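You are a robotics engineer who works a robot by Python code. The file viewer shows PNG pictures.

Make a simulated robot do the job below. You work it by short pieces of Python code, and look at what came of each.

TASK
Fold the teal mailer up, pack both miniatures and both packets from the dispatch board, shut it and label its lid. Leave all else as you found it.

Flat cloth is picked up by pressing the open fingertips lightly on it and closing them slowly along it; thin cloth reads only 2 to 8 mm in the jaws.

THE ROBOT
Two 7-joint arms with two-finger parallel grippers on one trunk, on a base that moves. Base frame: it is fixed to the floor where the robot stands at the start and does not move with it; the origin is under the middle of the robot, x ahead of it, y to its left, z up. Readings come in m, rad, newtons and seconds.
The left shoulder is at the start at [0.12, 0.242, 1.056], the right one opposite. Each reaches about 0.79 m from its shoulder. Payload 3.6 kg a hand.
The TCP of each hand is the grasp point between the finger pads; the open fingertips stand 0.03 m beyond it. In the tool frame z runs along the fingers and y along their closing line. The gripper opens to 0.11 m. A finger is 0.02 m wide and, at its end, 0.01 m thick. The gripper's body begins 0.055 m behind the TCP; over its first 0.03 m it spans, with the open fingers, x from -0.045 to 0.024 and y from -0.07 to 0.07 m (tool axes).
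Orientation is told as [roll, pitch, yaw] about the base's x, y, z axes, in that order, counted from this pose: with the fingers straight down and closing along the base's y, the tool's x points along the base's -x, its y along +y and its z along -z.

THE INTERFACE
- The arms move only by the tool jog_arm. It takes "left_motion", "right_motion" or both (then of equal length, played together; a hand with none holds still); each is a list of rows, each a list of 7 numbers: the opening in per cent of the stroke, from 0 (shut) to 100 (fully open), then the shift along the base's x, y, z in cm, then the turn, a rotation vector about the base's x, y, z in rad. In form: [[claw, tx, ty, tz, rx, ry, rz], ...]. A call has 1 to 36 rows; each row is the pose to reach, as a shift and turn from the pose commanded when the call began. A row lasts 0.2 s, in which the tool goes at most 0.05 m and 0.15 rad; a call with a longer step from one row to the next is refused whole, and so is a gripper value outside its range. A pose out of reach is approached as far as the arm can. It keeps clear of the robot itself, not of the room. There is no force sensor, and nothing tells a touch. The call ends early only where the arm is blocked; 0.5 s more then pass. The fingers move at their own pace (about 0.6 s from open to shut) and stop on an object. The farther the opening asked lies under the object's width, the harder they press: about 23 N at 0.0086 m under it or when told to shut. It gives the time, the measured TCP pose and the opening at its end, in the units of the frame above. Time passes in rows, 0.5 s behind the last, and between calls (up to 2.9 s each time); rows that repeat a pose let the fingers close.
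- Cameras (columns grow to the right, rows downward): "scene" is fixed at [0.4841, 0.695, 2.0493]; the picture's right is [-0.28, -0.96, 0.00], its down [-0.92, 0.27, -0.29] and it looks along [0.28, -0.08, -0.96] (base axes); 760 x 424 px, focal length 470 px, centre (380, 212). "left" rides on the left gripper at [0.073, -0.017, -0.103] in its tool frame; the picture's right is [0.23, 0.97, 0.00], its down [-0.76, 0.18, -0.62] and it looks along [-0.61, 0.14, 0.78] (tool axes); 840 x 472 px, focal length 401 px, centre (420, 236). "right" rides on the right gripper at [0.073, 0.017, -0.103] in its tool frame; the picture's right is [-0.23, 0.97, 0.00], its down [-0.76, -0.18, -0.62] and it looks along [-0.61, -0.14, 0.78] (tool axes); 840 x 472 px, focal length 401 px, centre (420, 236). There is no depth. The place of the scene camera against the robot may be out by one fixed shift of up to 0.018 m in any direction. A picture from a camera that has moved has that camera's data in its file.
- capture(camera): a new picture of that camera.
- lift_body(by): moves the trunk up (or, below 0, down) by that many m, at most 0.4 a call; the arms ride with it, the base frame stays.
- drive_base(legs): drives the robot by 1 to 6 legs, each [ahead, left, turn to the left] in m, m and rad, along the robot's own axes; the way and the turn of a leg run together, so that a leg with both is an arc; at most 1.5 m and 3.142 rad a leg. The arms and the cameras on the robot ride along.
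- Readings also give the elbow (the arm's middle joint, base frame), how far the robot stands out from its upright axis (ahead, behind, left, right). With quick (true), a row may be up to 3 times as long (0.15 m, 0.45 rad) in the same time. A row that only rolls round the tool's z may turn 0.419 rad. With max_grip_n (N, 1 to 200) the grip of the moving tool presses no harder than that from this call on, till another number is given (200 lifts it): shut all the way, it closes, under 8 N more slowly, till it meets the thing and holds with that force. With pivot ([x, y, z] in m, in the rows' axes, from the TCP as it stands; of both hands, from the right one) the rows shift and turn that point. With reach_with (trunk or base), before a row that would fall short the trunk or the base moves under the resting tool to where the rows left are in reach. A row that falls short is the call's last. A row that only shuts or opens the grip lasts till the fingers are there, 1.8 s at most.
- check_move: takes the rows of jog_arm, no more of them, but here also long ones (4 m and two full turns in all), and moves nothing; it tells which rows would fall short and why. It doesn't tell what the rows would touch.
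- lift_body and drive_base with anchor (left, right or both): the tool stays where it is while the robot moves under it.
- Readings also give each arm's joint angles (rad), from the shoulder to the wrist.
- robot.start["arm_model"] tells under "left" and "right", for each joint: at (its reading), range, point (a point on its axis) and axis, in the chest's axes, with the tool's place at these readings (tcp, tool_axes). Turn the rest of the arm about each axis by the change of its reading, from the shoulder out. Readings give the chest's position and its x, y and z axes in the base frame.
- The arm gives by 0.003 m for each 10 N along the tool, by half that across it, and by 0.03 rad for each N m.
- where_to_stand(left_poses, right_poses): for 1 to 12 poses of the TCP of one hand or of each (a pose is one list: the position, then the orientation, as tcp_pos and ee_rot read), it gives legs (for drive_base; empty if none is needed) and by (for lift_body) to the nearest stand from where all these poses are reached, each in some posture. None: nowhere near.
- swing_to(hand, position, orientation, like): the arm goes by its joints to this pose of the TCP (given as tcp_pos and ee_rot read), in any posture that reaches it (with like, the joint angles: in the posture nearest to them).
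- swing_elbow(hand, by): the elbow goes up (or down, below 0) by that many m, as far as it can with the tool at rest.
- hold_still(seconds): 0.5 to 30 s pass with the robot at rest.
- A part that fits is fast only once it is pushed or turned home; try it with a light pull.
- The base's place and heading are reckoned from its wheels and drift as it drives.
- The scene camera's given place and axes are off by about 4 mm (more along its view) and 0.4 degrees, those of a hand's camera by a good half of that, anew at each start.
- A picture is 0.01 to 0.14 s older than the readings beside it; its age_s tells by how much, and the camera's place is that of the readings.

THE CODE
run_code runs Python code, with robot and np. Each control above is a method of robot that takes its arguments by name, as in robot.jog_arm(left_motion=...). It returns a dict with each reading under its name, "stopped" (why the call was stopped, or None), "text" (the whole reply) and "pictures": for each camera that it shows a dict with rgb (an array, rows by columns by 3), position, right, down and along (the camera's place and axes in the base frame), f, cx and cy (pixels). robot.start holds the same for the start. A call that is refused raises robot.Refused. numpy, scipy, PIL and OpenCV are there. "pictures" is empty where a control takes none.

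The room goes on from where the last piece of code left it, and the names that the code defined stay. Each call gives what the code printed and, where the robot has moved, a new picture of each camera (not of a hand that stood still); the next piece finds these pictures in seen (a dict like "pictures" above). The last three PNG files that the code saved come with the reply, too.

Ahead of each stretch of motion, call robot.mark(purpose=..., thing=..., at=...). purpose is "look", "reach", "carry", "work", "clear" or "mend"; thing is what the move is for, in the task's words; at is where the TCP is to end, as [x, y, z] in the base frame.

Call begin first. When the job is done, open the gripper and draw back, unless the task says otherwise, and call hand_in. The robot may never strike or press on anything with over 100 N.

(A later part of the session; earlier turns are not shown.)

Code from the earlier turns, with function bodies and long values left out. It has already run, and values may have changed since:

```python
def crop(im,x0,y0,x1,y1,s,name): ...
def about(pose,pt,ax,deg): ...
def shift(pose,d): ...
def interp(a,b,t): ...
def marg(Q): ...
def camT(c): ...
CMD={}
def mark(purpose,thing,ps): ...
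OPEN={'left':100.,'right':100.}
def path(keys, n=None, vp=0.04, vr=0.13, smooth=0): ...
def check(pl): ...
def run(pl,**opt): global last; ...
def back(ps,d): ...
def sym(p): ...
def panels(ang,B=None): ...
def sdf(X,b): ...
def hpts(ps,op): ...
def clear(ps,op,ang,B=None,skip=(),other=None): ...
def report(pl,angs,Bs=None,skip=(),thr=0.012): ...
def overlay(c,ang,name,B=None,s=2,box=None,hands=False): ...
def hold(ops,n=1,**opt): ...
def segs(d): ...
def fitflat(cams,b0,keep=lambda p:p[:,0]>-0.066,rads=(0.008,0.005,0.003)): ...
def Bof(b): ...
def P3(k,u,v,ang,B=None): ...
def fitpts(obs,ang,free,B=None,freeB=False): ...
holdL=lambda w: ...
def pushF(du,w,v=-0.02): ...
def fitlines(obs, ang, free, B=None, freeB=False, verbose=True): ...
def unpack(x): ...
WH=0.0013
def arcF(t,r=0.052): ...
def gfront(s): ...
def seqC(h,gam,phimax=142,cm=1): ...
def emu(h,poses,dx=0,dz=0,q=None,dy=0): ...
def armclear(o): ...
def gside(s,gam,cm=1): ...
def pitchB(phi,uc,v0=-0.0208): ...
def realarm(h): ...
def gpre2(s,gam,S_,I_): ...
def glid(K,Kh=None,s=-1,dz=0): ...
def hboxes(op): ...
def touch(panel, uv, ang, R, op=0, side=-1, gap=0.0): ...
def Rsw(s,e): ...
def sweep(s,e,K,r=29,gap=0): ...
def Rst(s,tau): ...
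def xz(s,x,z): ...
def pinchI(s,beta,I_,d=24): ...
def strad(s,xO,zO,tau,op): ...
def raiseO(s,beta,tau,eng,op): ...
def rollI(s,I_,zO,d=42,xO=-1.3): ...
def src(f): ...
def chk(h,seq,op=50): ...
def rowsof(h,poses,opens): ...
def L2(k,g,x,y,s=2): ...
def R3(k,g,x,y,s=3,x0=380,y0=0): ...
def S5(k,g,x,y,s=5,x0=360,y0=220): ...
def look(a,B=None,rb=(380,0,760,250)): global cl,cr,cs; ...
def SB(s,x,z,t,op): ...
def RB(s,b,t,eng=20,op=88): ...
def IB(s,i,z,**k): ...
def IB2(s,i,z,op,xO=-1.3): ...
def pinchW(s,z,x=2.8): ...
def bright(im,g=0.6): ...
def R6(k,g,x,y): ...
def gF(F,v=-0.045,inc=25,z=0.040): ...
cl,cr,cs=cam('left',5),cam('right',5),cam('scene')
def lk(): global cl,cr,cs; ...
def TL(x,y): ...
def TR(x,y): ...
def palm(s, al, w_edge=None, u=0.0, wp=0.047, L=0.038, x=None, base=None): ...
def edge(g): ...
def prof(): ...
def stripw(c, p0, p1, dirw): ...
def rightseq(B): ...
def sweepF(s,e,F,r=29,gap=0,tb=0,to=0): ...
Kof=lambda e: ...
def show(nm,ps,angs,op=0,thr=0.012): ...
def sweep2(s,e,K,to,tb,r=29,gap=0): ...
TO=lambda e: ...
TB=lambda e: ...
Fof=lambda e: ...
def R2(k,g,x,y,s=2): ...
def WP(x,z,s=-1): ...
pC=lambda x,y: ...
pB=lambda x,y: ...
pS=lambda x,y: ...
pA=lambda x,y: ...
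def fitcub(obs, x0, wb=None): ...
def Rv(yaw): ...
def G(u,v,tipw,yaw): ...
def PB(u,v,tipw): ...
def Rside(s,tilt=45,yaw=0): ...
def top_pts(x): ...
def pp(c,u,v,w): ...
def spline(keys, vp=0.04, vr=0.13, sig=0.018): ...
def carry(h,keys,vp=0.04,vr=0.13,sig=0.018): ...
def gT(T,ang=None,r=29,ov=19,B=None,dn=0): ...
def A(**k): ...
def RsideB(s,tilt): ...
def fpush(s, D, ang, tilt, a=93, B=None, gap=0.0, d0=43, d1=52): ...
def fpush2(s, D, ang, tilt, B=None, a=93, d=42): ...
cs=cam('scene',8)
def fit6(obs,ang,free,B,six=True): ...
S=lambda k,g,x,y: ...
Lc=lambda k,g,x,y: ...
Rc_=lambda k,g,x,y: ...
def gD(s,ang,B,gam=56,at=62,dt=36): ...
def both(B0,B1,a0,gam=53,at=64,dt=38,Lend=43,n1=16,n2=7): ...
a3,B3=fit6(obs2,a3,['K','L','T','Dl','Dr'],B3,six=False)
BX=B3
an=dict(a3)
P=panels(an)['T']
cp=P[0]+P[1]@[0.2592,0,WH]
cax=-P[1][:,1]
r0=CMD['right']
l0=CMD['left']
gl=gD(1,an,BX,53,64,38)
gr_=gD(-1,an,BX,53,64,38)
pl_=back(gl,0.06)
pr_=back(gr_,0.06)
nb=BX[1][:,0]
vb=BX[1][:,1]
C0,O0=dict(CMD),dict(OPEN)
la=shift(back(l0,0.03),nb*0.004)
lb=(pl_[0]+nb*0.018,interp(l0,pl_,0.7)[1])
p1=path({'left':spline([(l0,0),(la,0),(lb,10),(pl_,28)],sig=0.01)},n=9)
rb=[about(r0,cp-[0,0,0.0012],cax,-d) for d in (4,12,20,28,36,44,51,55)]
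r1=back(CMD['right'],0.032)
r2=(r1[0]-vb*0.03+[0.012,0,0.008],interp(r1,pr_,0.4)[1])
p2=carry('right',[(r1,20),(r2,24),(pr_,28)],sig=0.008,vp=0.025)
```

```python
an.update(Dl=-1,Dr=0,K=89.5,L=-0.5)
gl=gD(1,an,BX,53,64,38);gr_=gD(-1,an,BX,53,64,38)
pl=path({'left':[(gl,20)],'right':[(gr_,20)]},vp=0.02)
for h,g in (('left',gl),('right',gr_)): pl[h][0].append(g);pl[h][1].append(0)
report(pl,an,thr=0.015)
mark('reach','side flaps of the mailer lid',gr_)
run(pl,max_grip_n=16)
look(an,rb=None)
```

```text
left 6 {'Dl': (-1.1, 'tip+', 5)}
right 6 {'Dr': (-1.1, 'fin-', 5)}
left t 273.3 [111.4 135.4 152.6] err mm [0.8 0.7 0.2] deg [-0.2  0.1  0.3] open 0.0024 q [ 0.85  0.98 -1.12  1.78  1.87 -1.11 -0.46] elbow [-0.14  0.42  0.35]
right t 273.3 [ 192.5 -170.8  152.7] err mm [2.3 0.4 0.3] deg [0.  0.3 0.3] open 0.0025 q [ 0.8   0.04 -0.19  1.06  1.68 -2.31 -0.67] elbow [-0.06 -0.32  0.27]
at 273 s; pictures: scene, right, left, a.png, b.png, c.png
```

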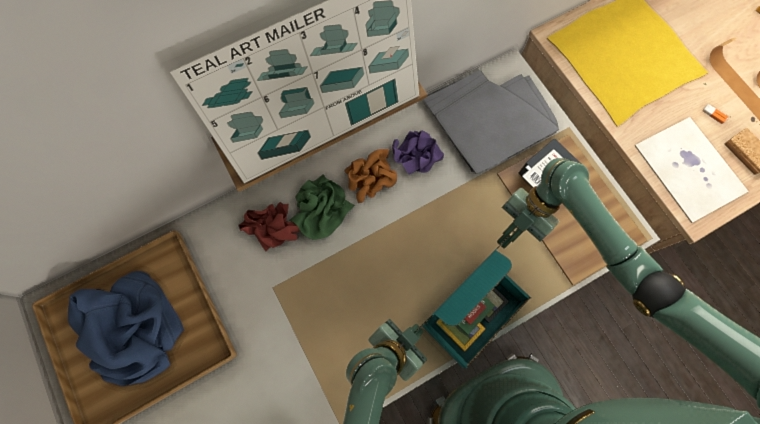

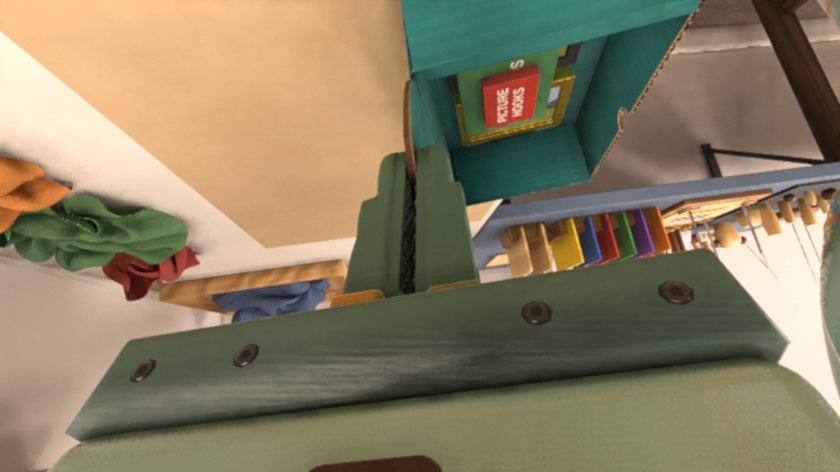

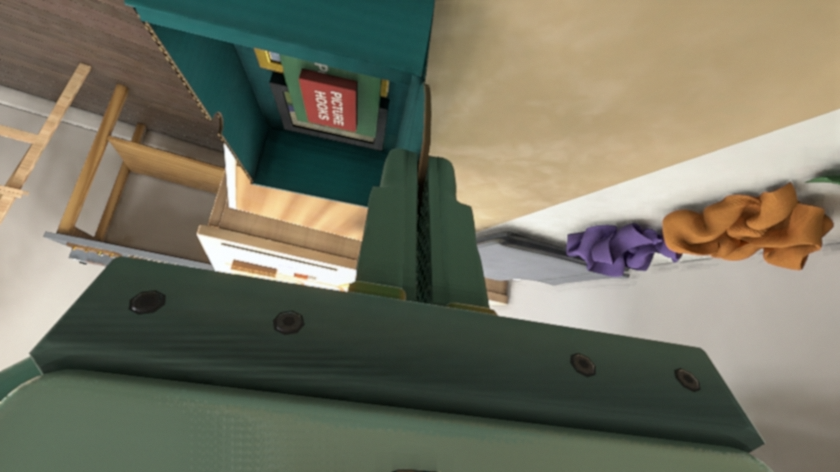

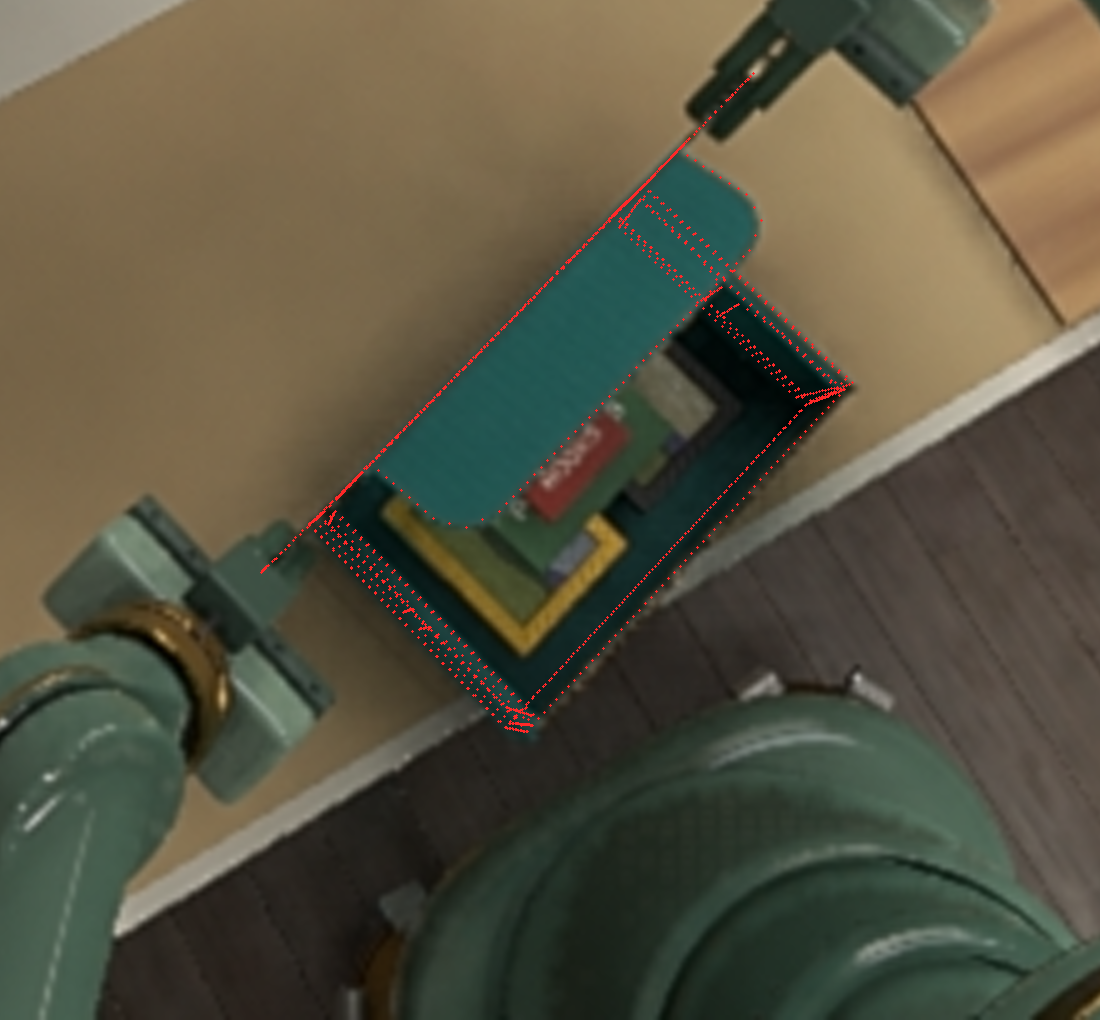

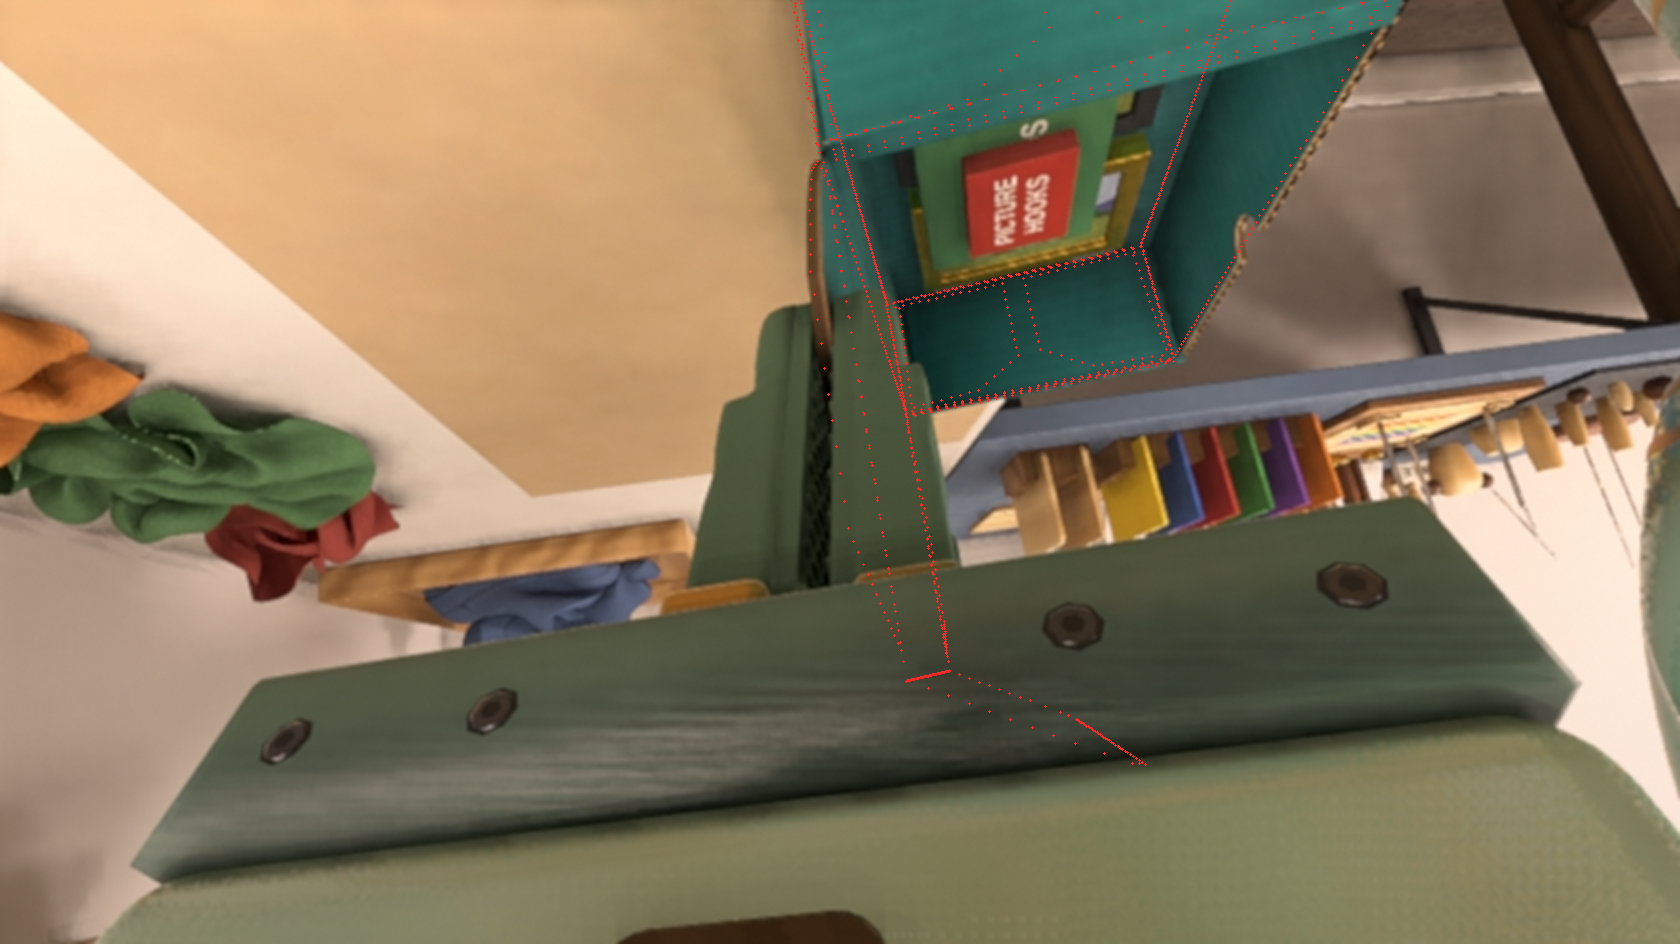

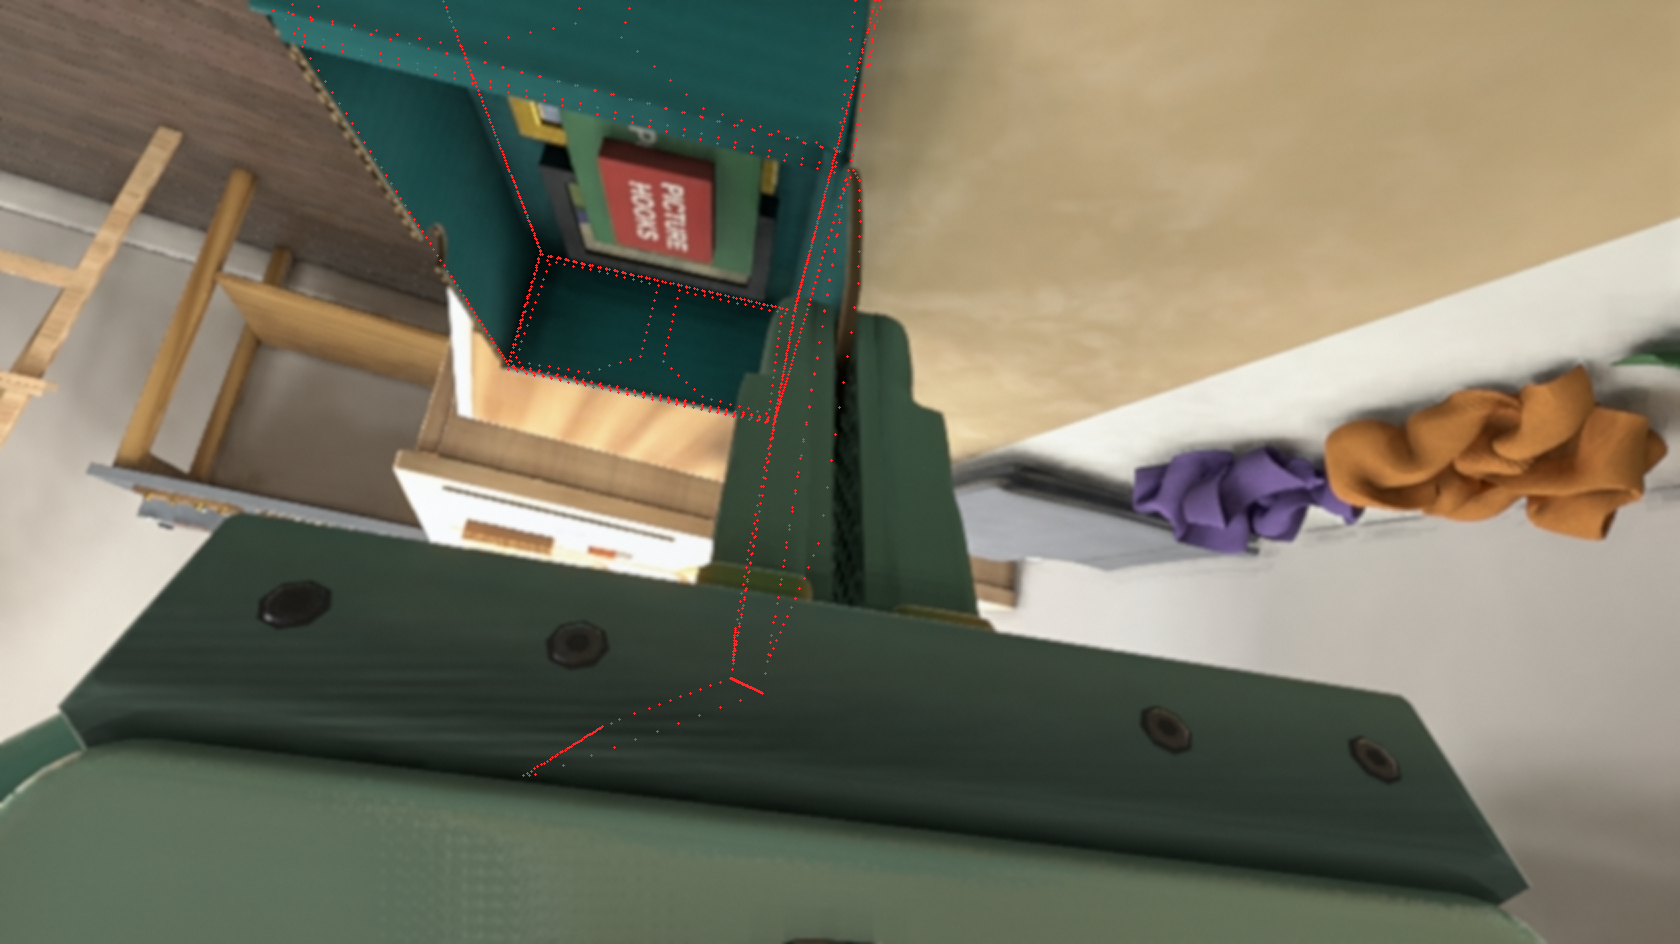

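```python
B0=BX;B1=Bof([0.16,-0.045,0]);b0_=np.r_[B0[0][:2],np.arctan2(B0[1][1,0],B0[1][0,0])];b1_=np.array([0.16,-0.045,0])
a0=dict(an);ss=lambda t:(lambda x:x*x*(3-2*x))(np.clip(t,0,1))
def state(t):
    a=dict(a0);a.update(Dl=-1+94*t,Dr=93*t);k=ss(t/0.7);B=Bof(b0_+(b1_-b0_)*k)
    return a,(B[0]+[0,0,0.0005+0.0012*np.sin(np.pi*np.clip(t/0.75,0,1))**0.5 if t>0 else 0],B[1])
n=20;w=np.ones(n);w[0]=0.4;w[-1]=0.5;f=np.cumsum(w)/w.sum()
st=[state(t) for t in f]
def mkpl(st): return {'left':([gD(1,a,B,53,64,38) for a,B in st],[0]*len(st)),'right':([gD(-1,a,B,53,64,38) for a,B in st],[0]*len(st))}
st2=[(dict(st[-1][0],L=l),st[-1][1]) for l in (3,9,15,21,27,33,38,42,44)]
full=mkpl(st+st2)
report(full,[s[0] for s in st+st2],[s[1] for s in st+st2],skip=('Dl','Dr'),thr=0.025)
check(full)
for h in full:
    o=emu(h,[CMD[h]]+full[h][0]);Q=np.array([x[0] for x in o]);print(h,'err %.4f'%max(x[1] for x in o),'marg %.2f'%marg(Q).min(),Q[-1].round(2),{k:v[0] for k,v in armclear(o).items() if v[0]<0.08})
```

```text
left 29 {'T': (3.5, 'block', 23), 'Ol': (9.1, 'tip+', 28), 'Sl': (7.4, 'tip+', 28), 'Il': (8.5, 'tip+', 28), 'F': (18.8, 'fin+', 28), 'EFl': (17.1, 'tip+', 28), 'table': (5.7, 'cam', 28)}
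right 29 {'T': (3.5, 'block', 23), 'Or': (9.7, 'tip-', 28), 'Sr': (7.7, 'tip-', 28), 'Ir': (8.8, 'tip-', 28), 'F': (18.8, 'fin-', 28), 'EFr': (17.1, 'tip-', 28), 'table': (5.7, 'cam', 28)}
every row is in reach
left err 0.0000 marg 0.59 [ 0.47  0.5  -1.36  1.68 -0.54 -1.45  2.24] {}
right err 0.0000 marg 0.27 [ 0.11  0.2  -0.85  1.61 -0.97 -1.02  1.83] {}
at 273 s; pictures: scene
```

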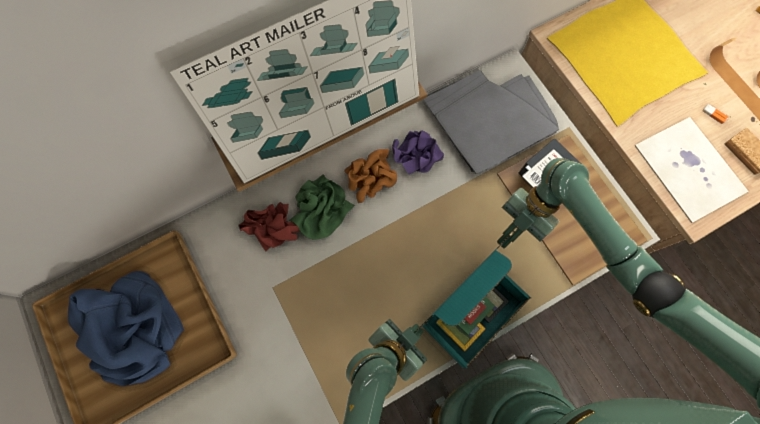

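```python
mark('work','side flaps of the mailer lid',full['right'][0][19])
run(mkpl(st[:13]))
an,BX=dict(st[12][0]),st[12][1]
print(an['Dl'],BX[0])
look(an,rb=None)
overlay(cs,an,'a.png',s=5,box=(340,190,560,390))
```

```text
left t 276.5 [178.9  84.7 154.4] err mm [ 0.5  0.1 -0.1] deg [-0.1 -0.1  0.3] open 0.0024 q [ 0.86  0.74 -1.14  1.83  1.04 -1.21  0.89] elbow [-0.1   0.37  0.32]
right t 276.5 [ 181.2 -172.6  154.4] err mm [ 2.2  1.4 -0.1] deg [ 0.1 -0.2  0.2] open 0.0025 q [ 0.33 -0.1  -0.16  1.8   0.72 -1.79  0.26] elbow [-0.18 -0.27  0.19]
60.67195767195768 [ 0.159 -0.045  0.001]
at 276 s; pictures: scene, right, left, b.png, c.png, a.png
```

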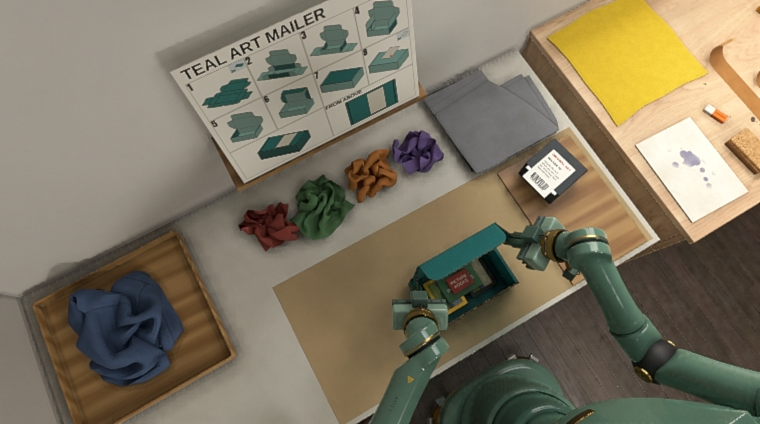

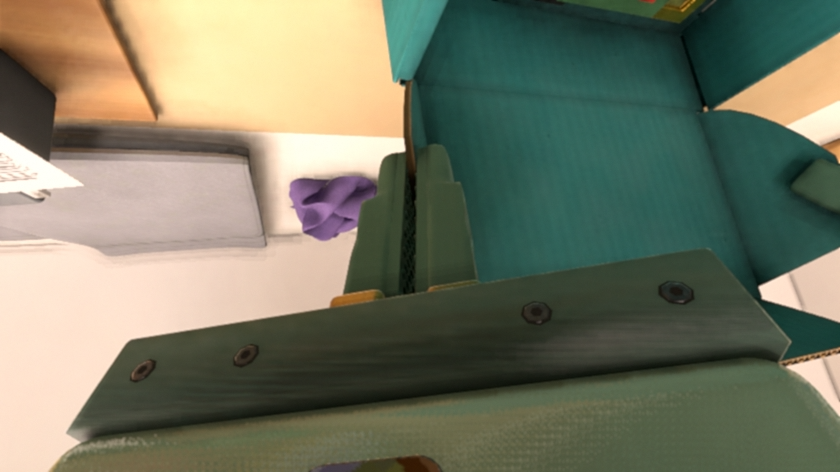

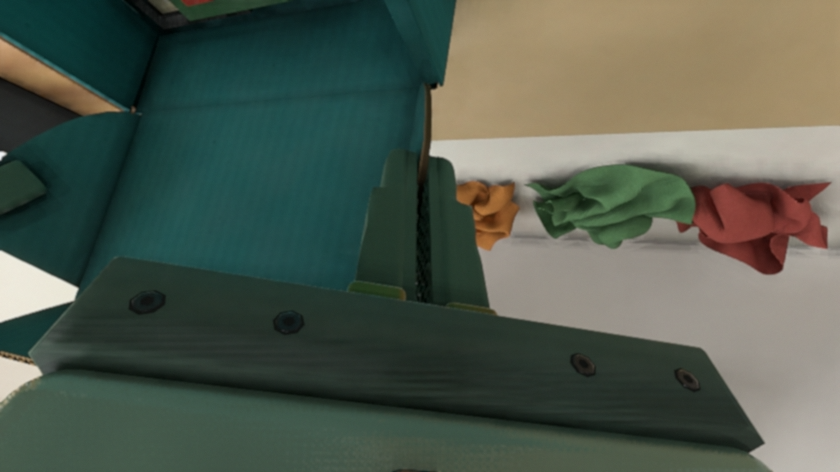

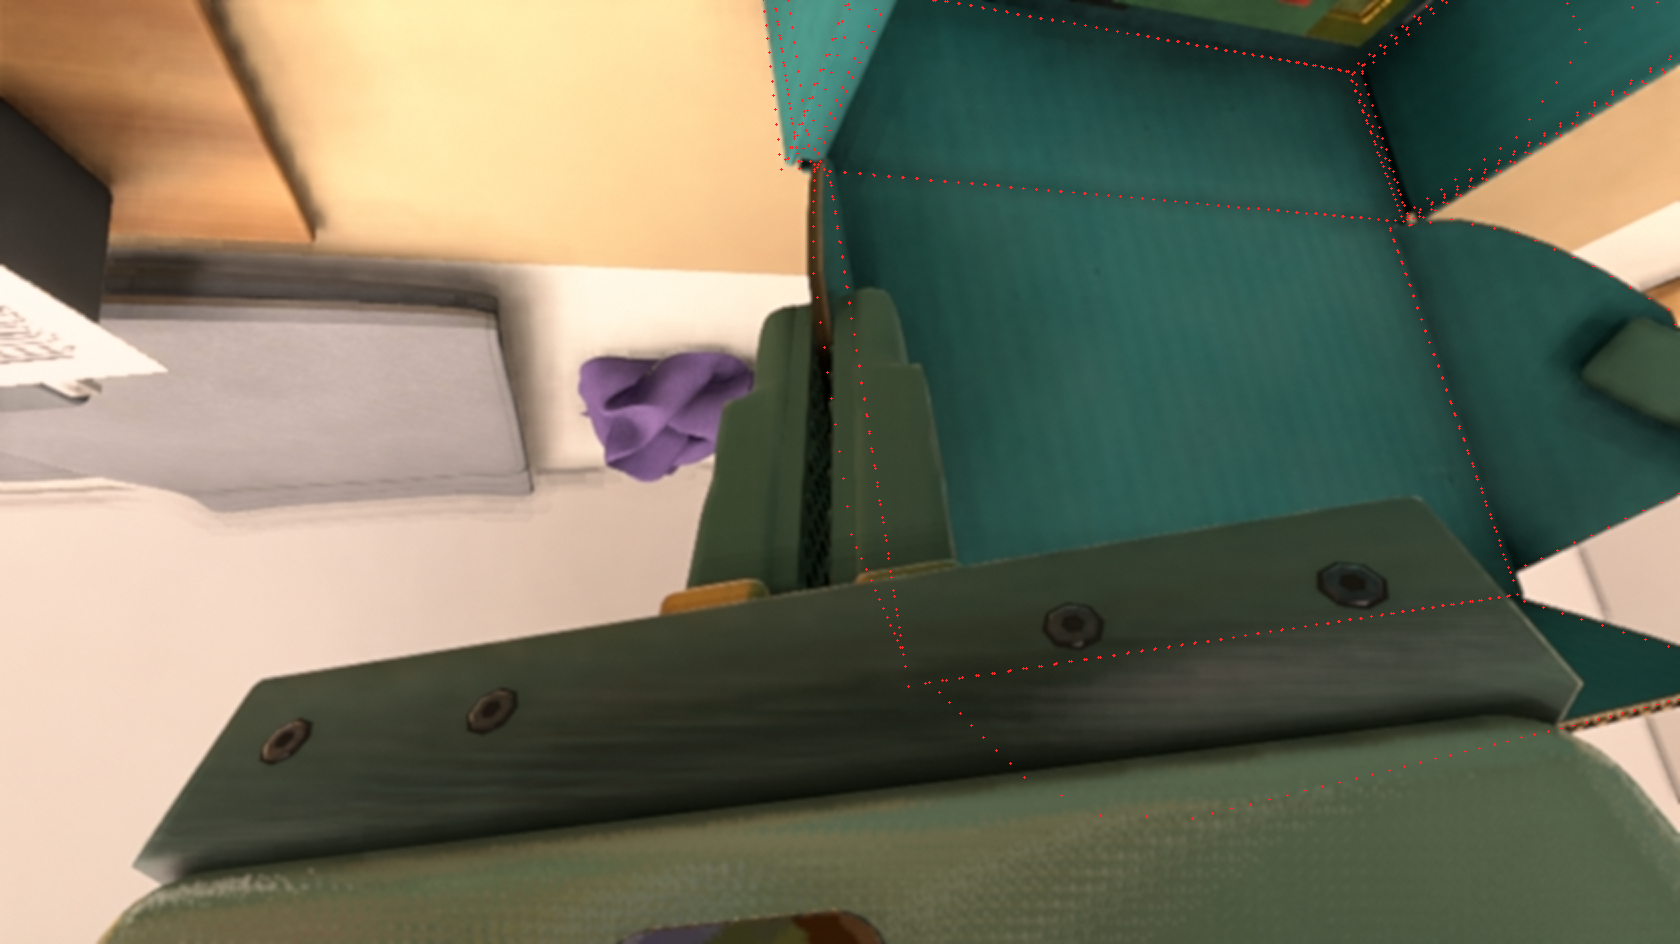

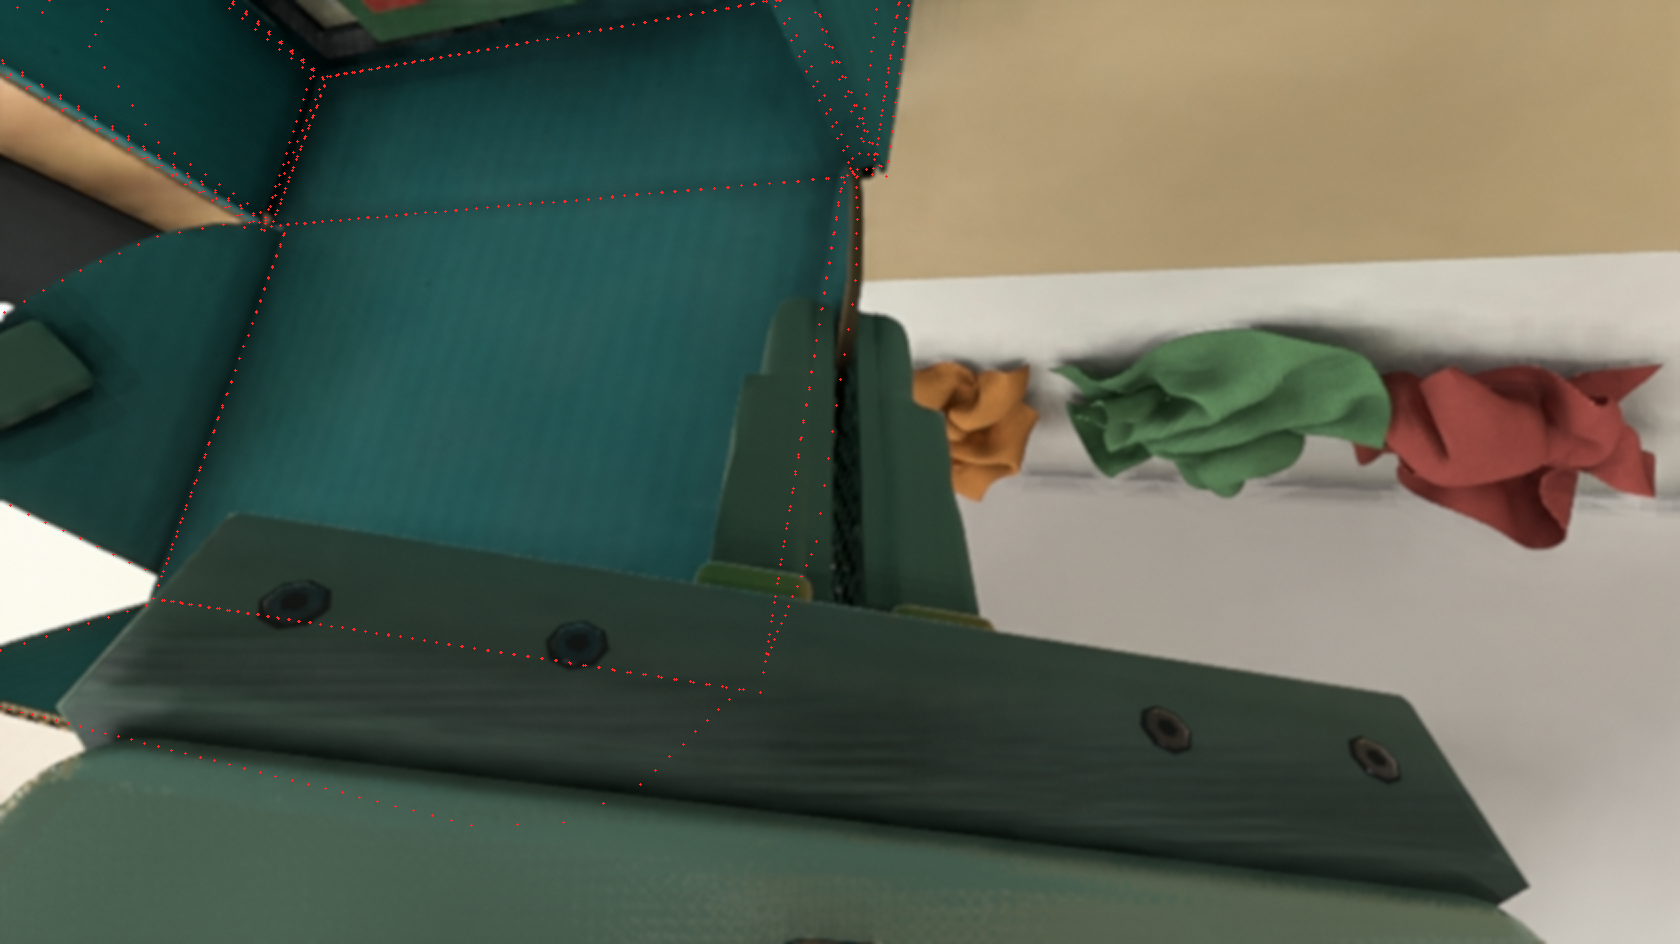

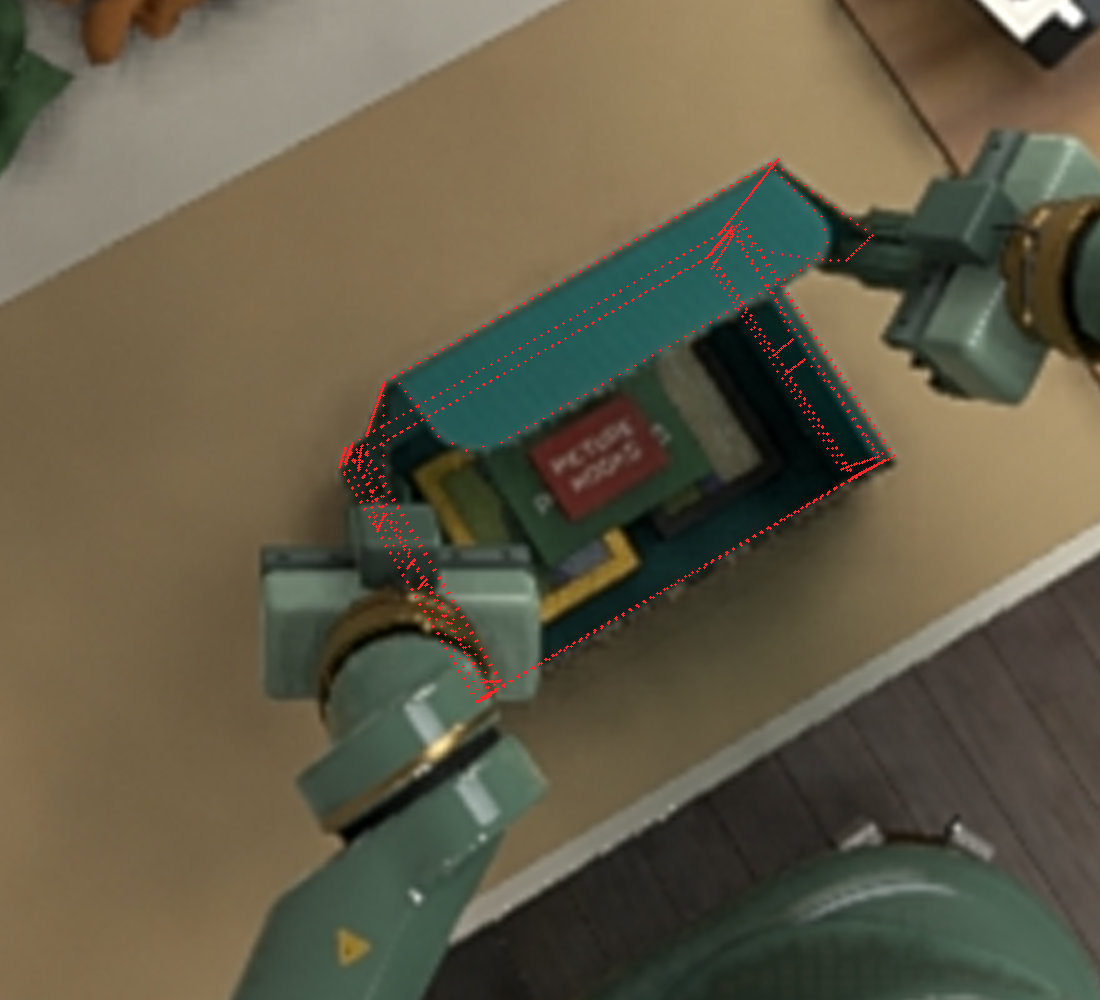

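```python
crH=cr
run(mkpl(st[13:]+st2[:3]))
an,BX=dict(st2[2][0]),st2[2][1]
def look2(an,B=None):
    look(an,B,rb=None);overlay(cs,an,'a.png',B=B,s=5,box=(360,190,580,390))
look2(an)
```

```text
left t 279.5 [151.2  54.7 136.6] err mm [0.4 0.7 0.5] deg [-0.1 -0.   0.1] open 0.0024 q [ 0.67  0.54 -1.21  1.92  0.39 -1.63  1.82] elbow [-0.12  0.31  0.26]
right t 279.5 [ 151.6 -143.8  136.6] err mm [0.8 0.2 0.5] deg [-0.  -0.   0.2] open 0.0025 q [ 0.19  0.02 -0.59  1.85 -0.02 -1.45  1.08] elbow [-0.22 -0.3   0.17]
at 280 s; pictures: scene, right, left, b.png, c.png, a.png
```

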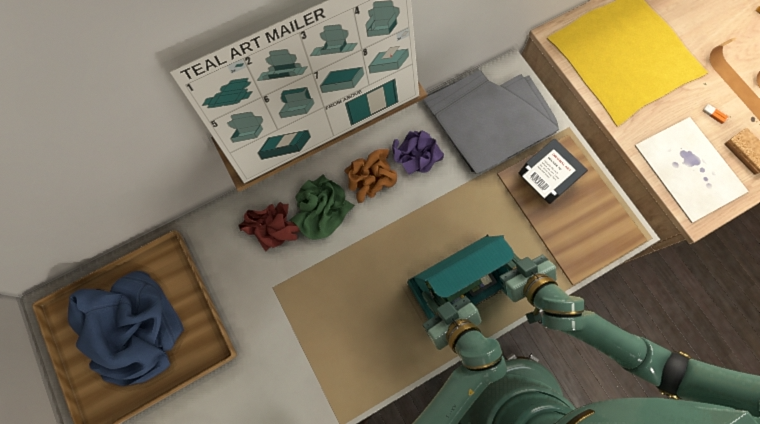

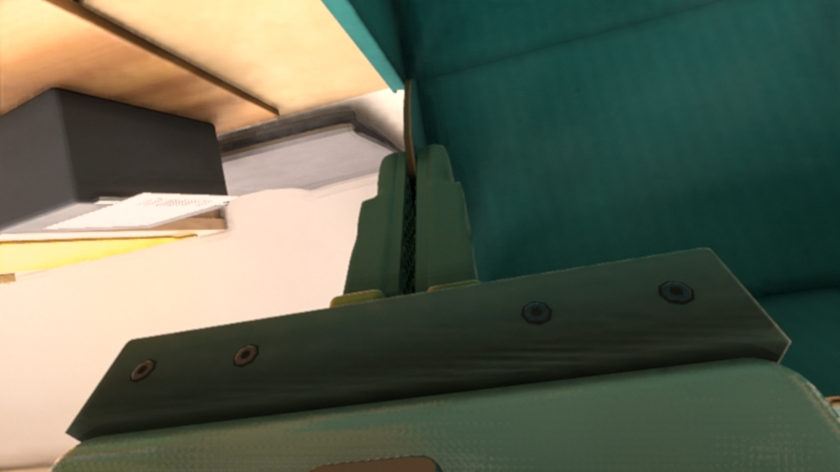

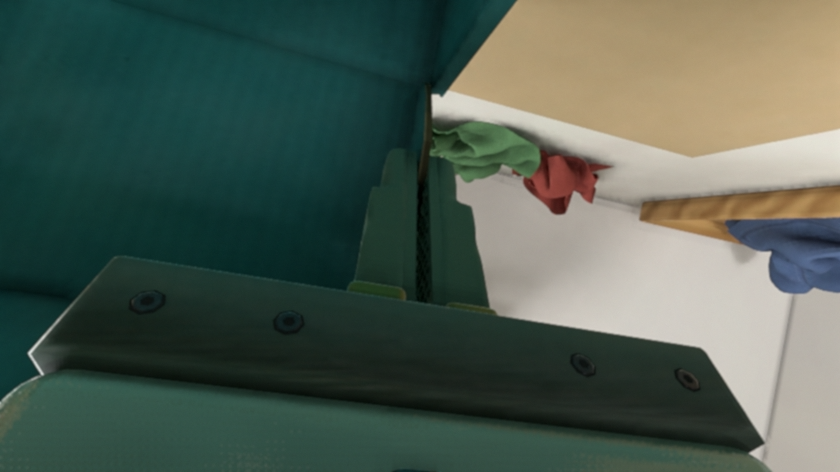

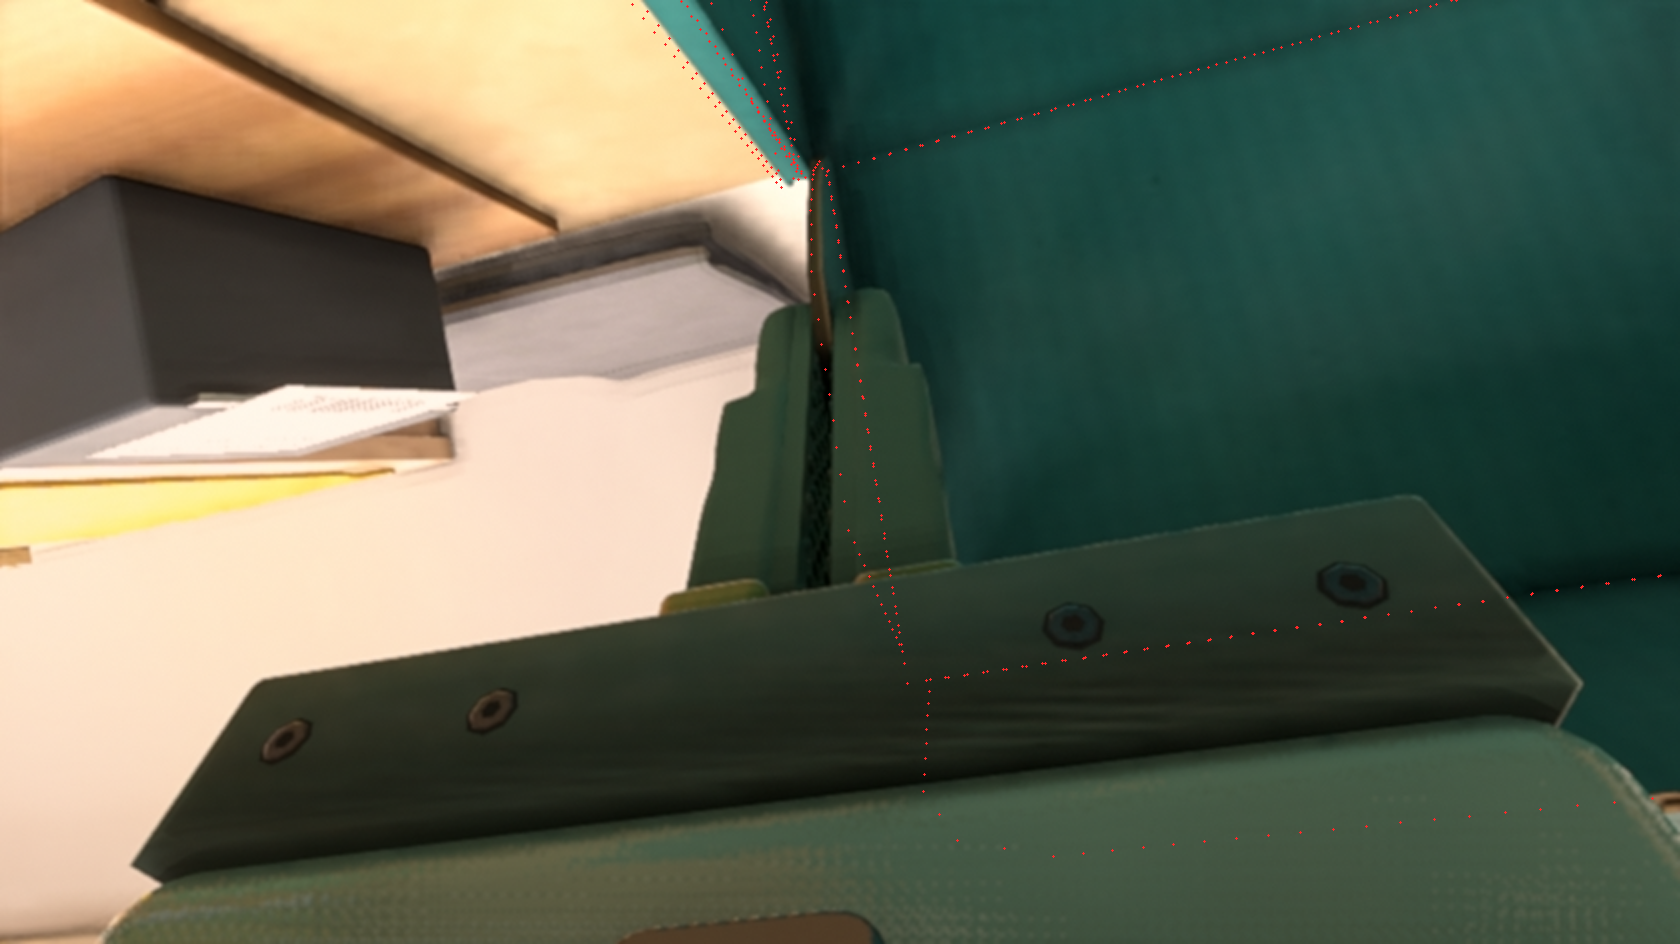

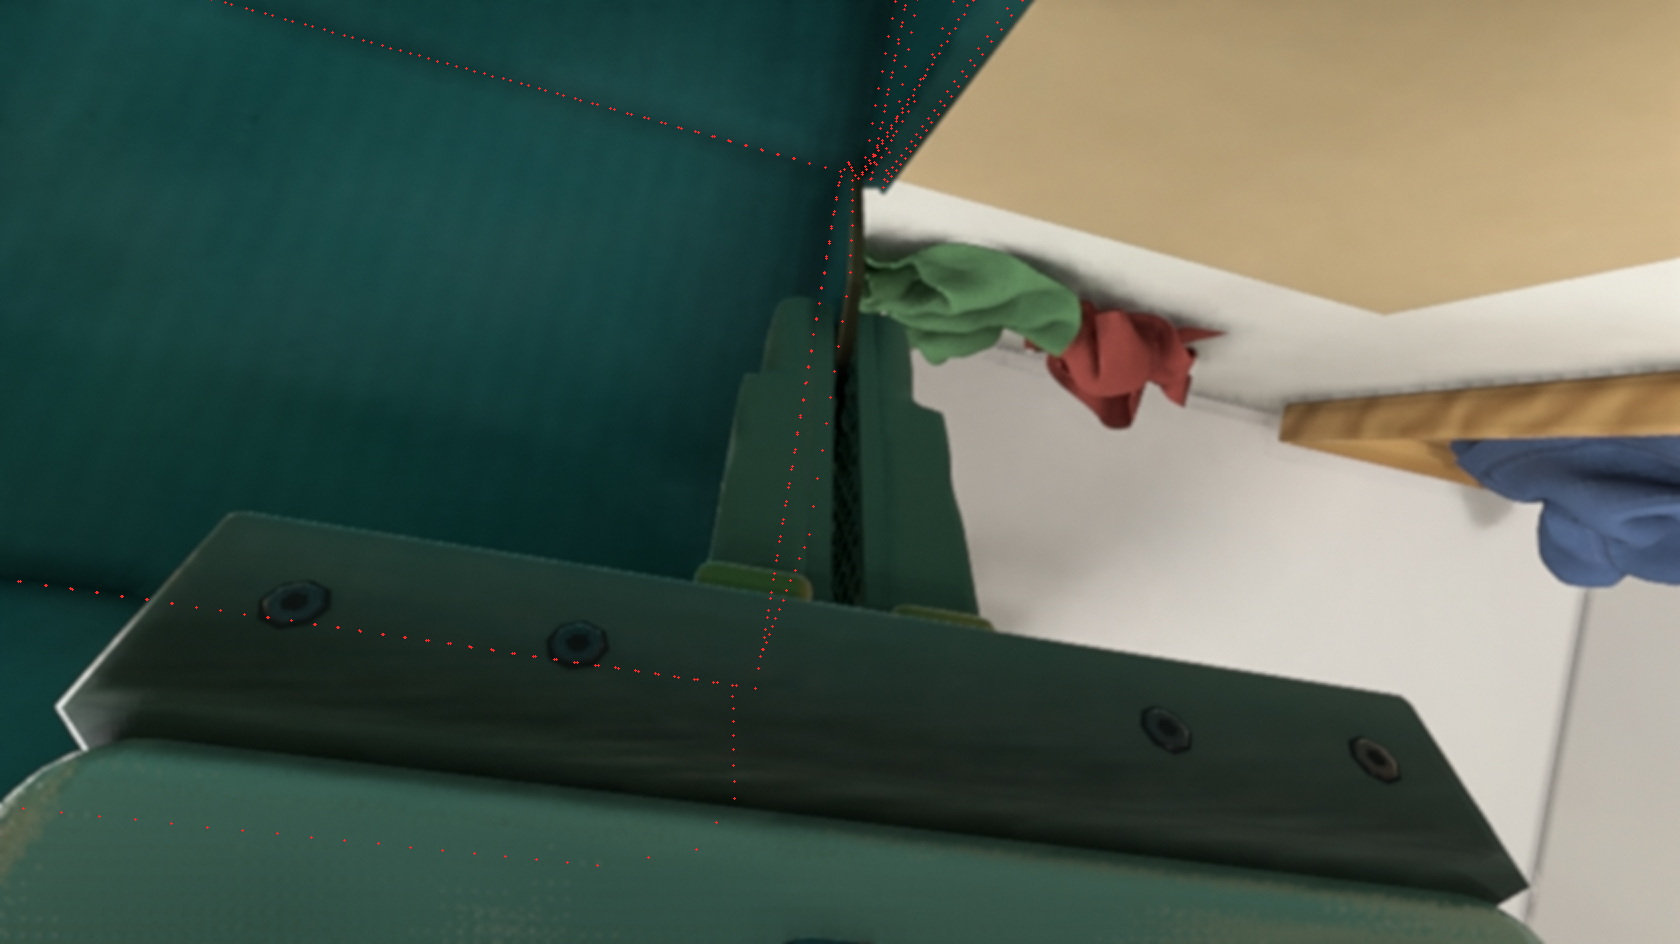

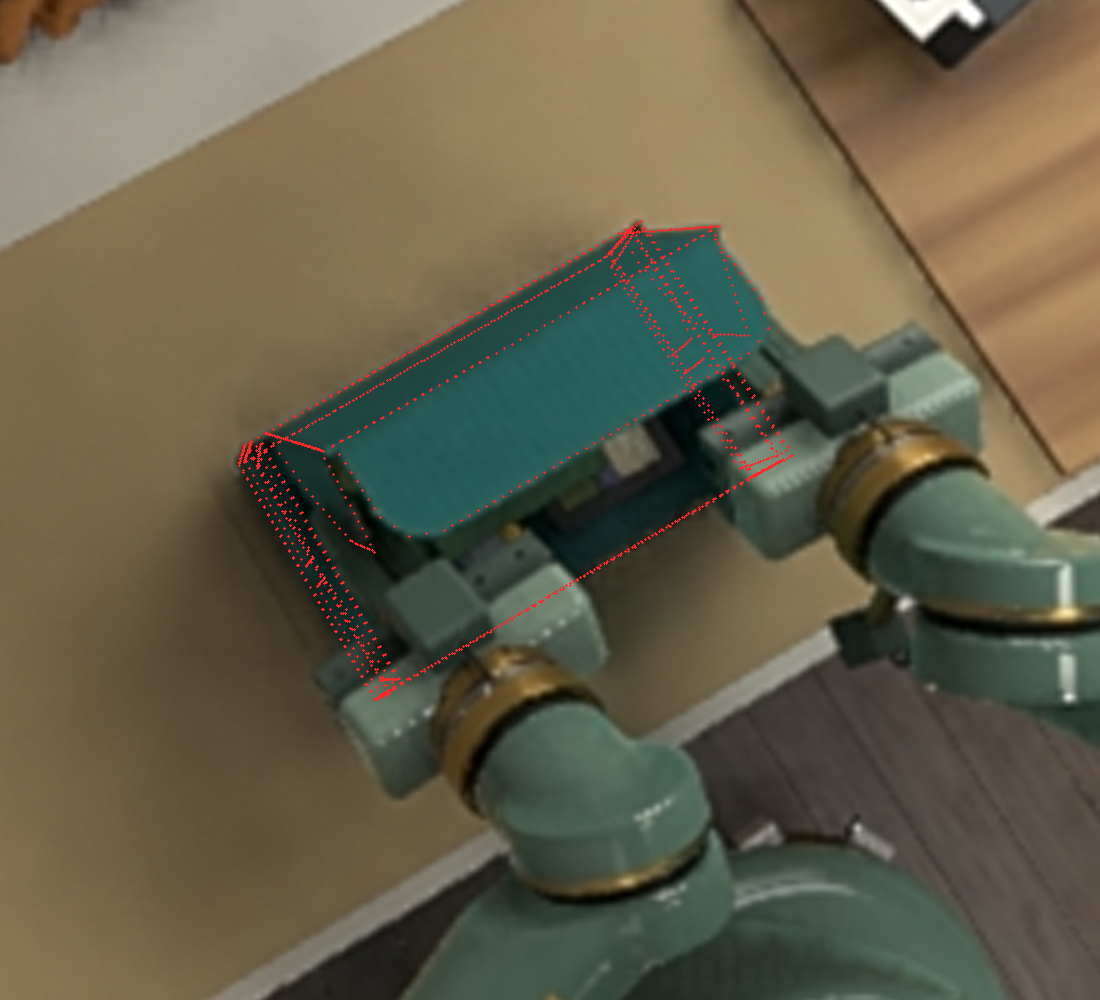

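```python
crI=cr
crop(bright(cr['rgb'],0.55),310,0,460,120,7,'a.png')
crop(bright(cl['rgb'],0.5),390,0,540,120,7,'b.png')
crop(bright(cr['rgb'],1.6),0,150,260,260,6,'c.png')
```

```text
at 280 s; pictures: a.png, b.png, c.png
```

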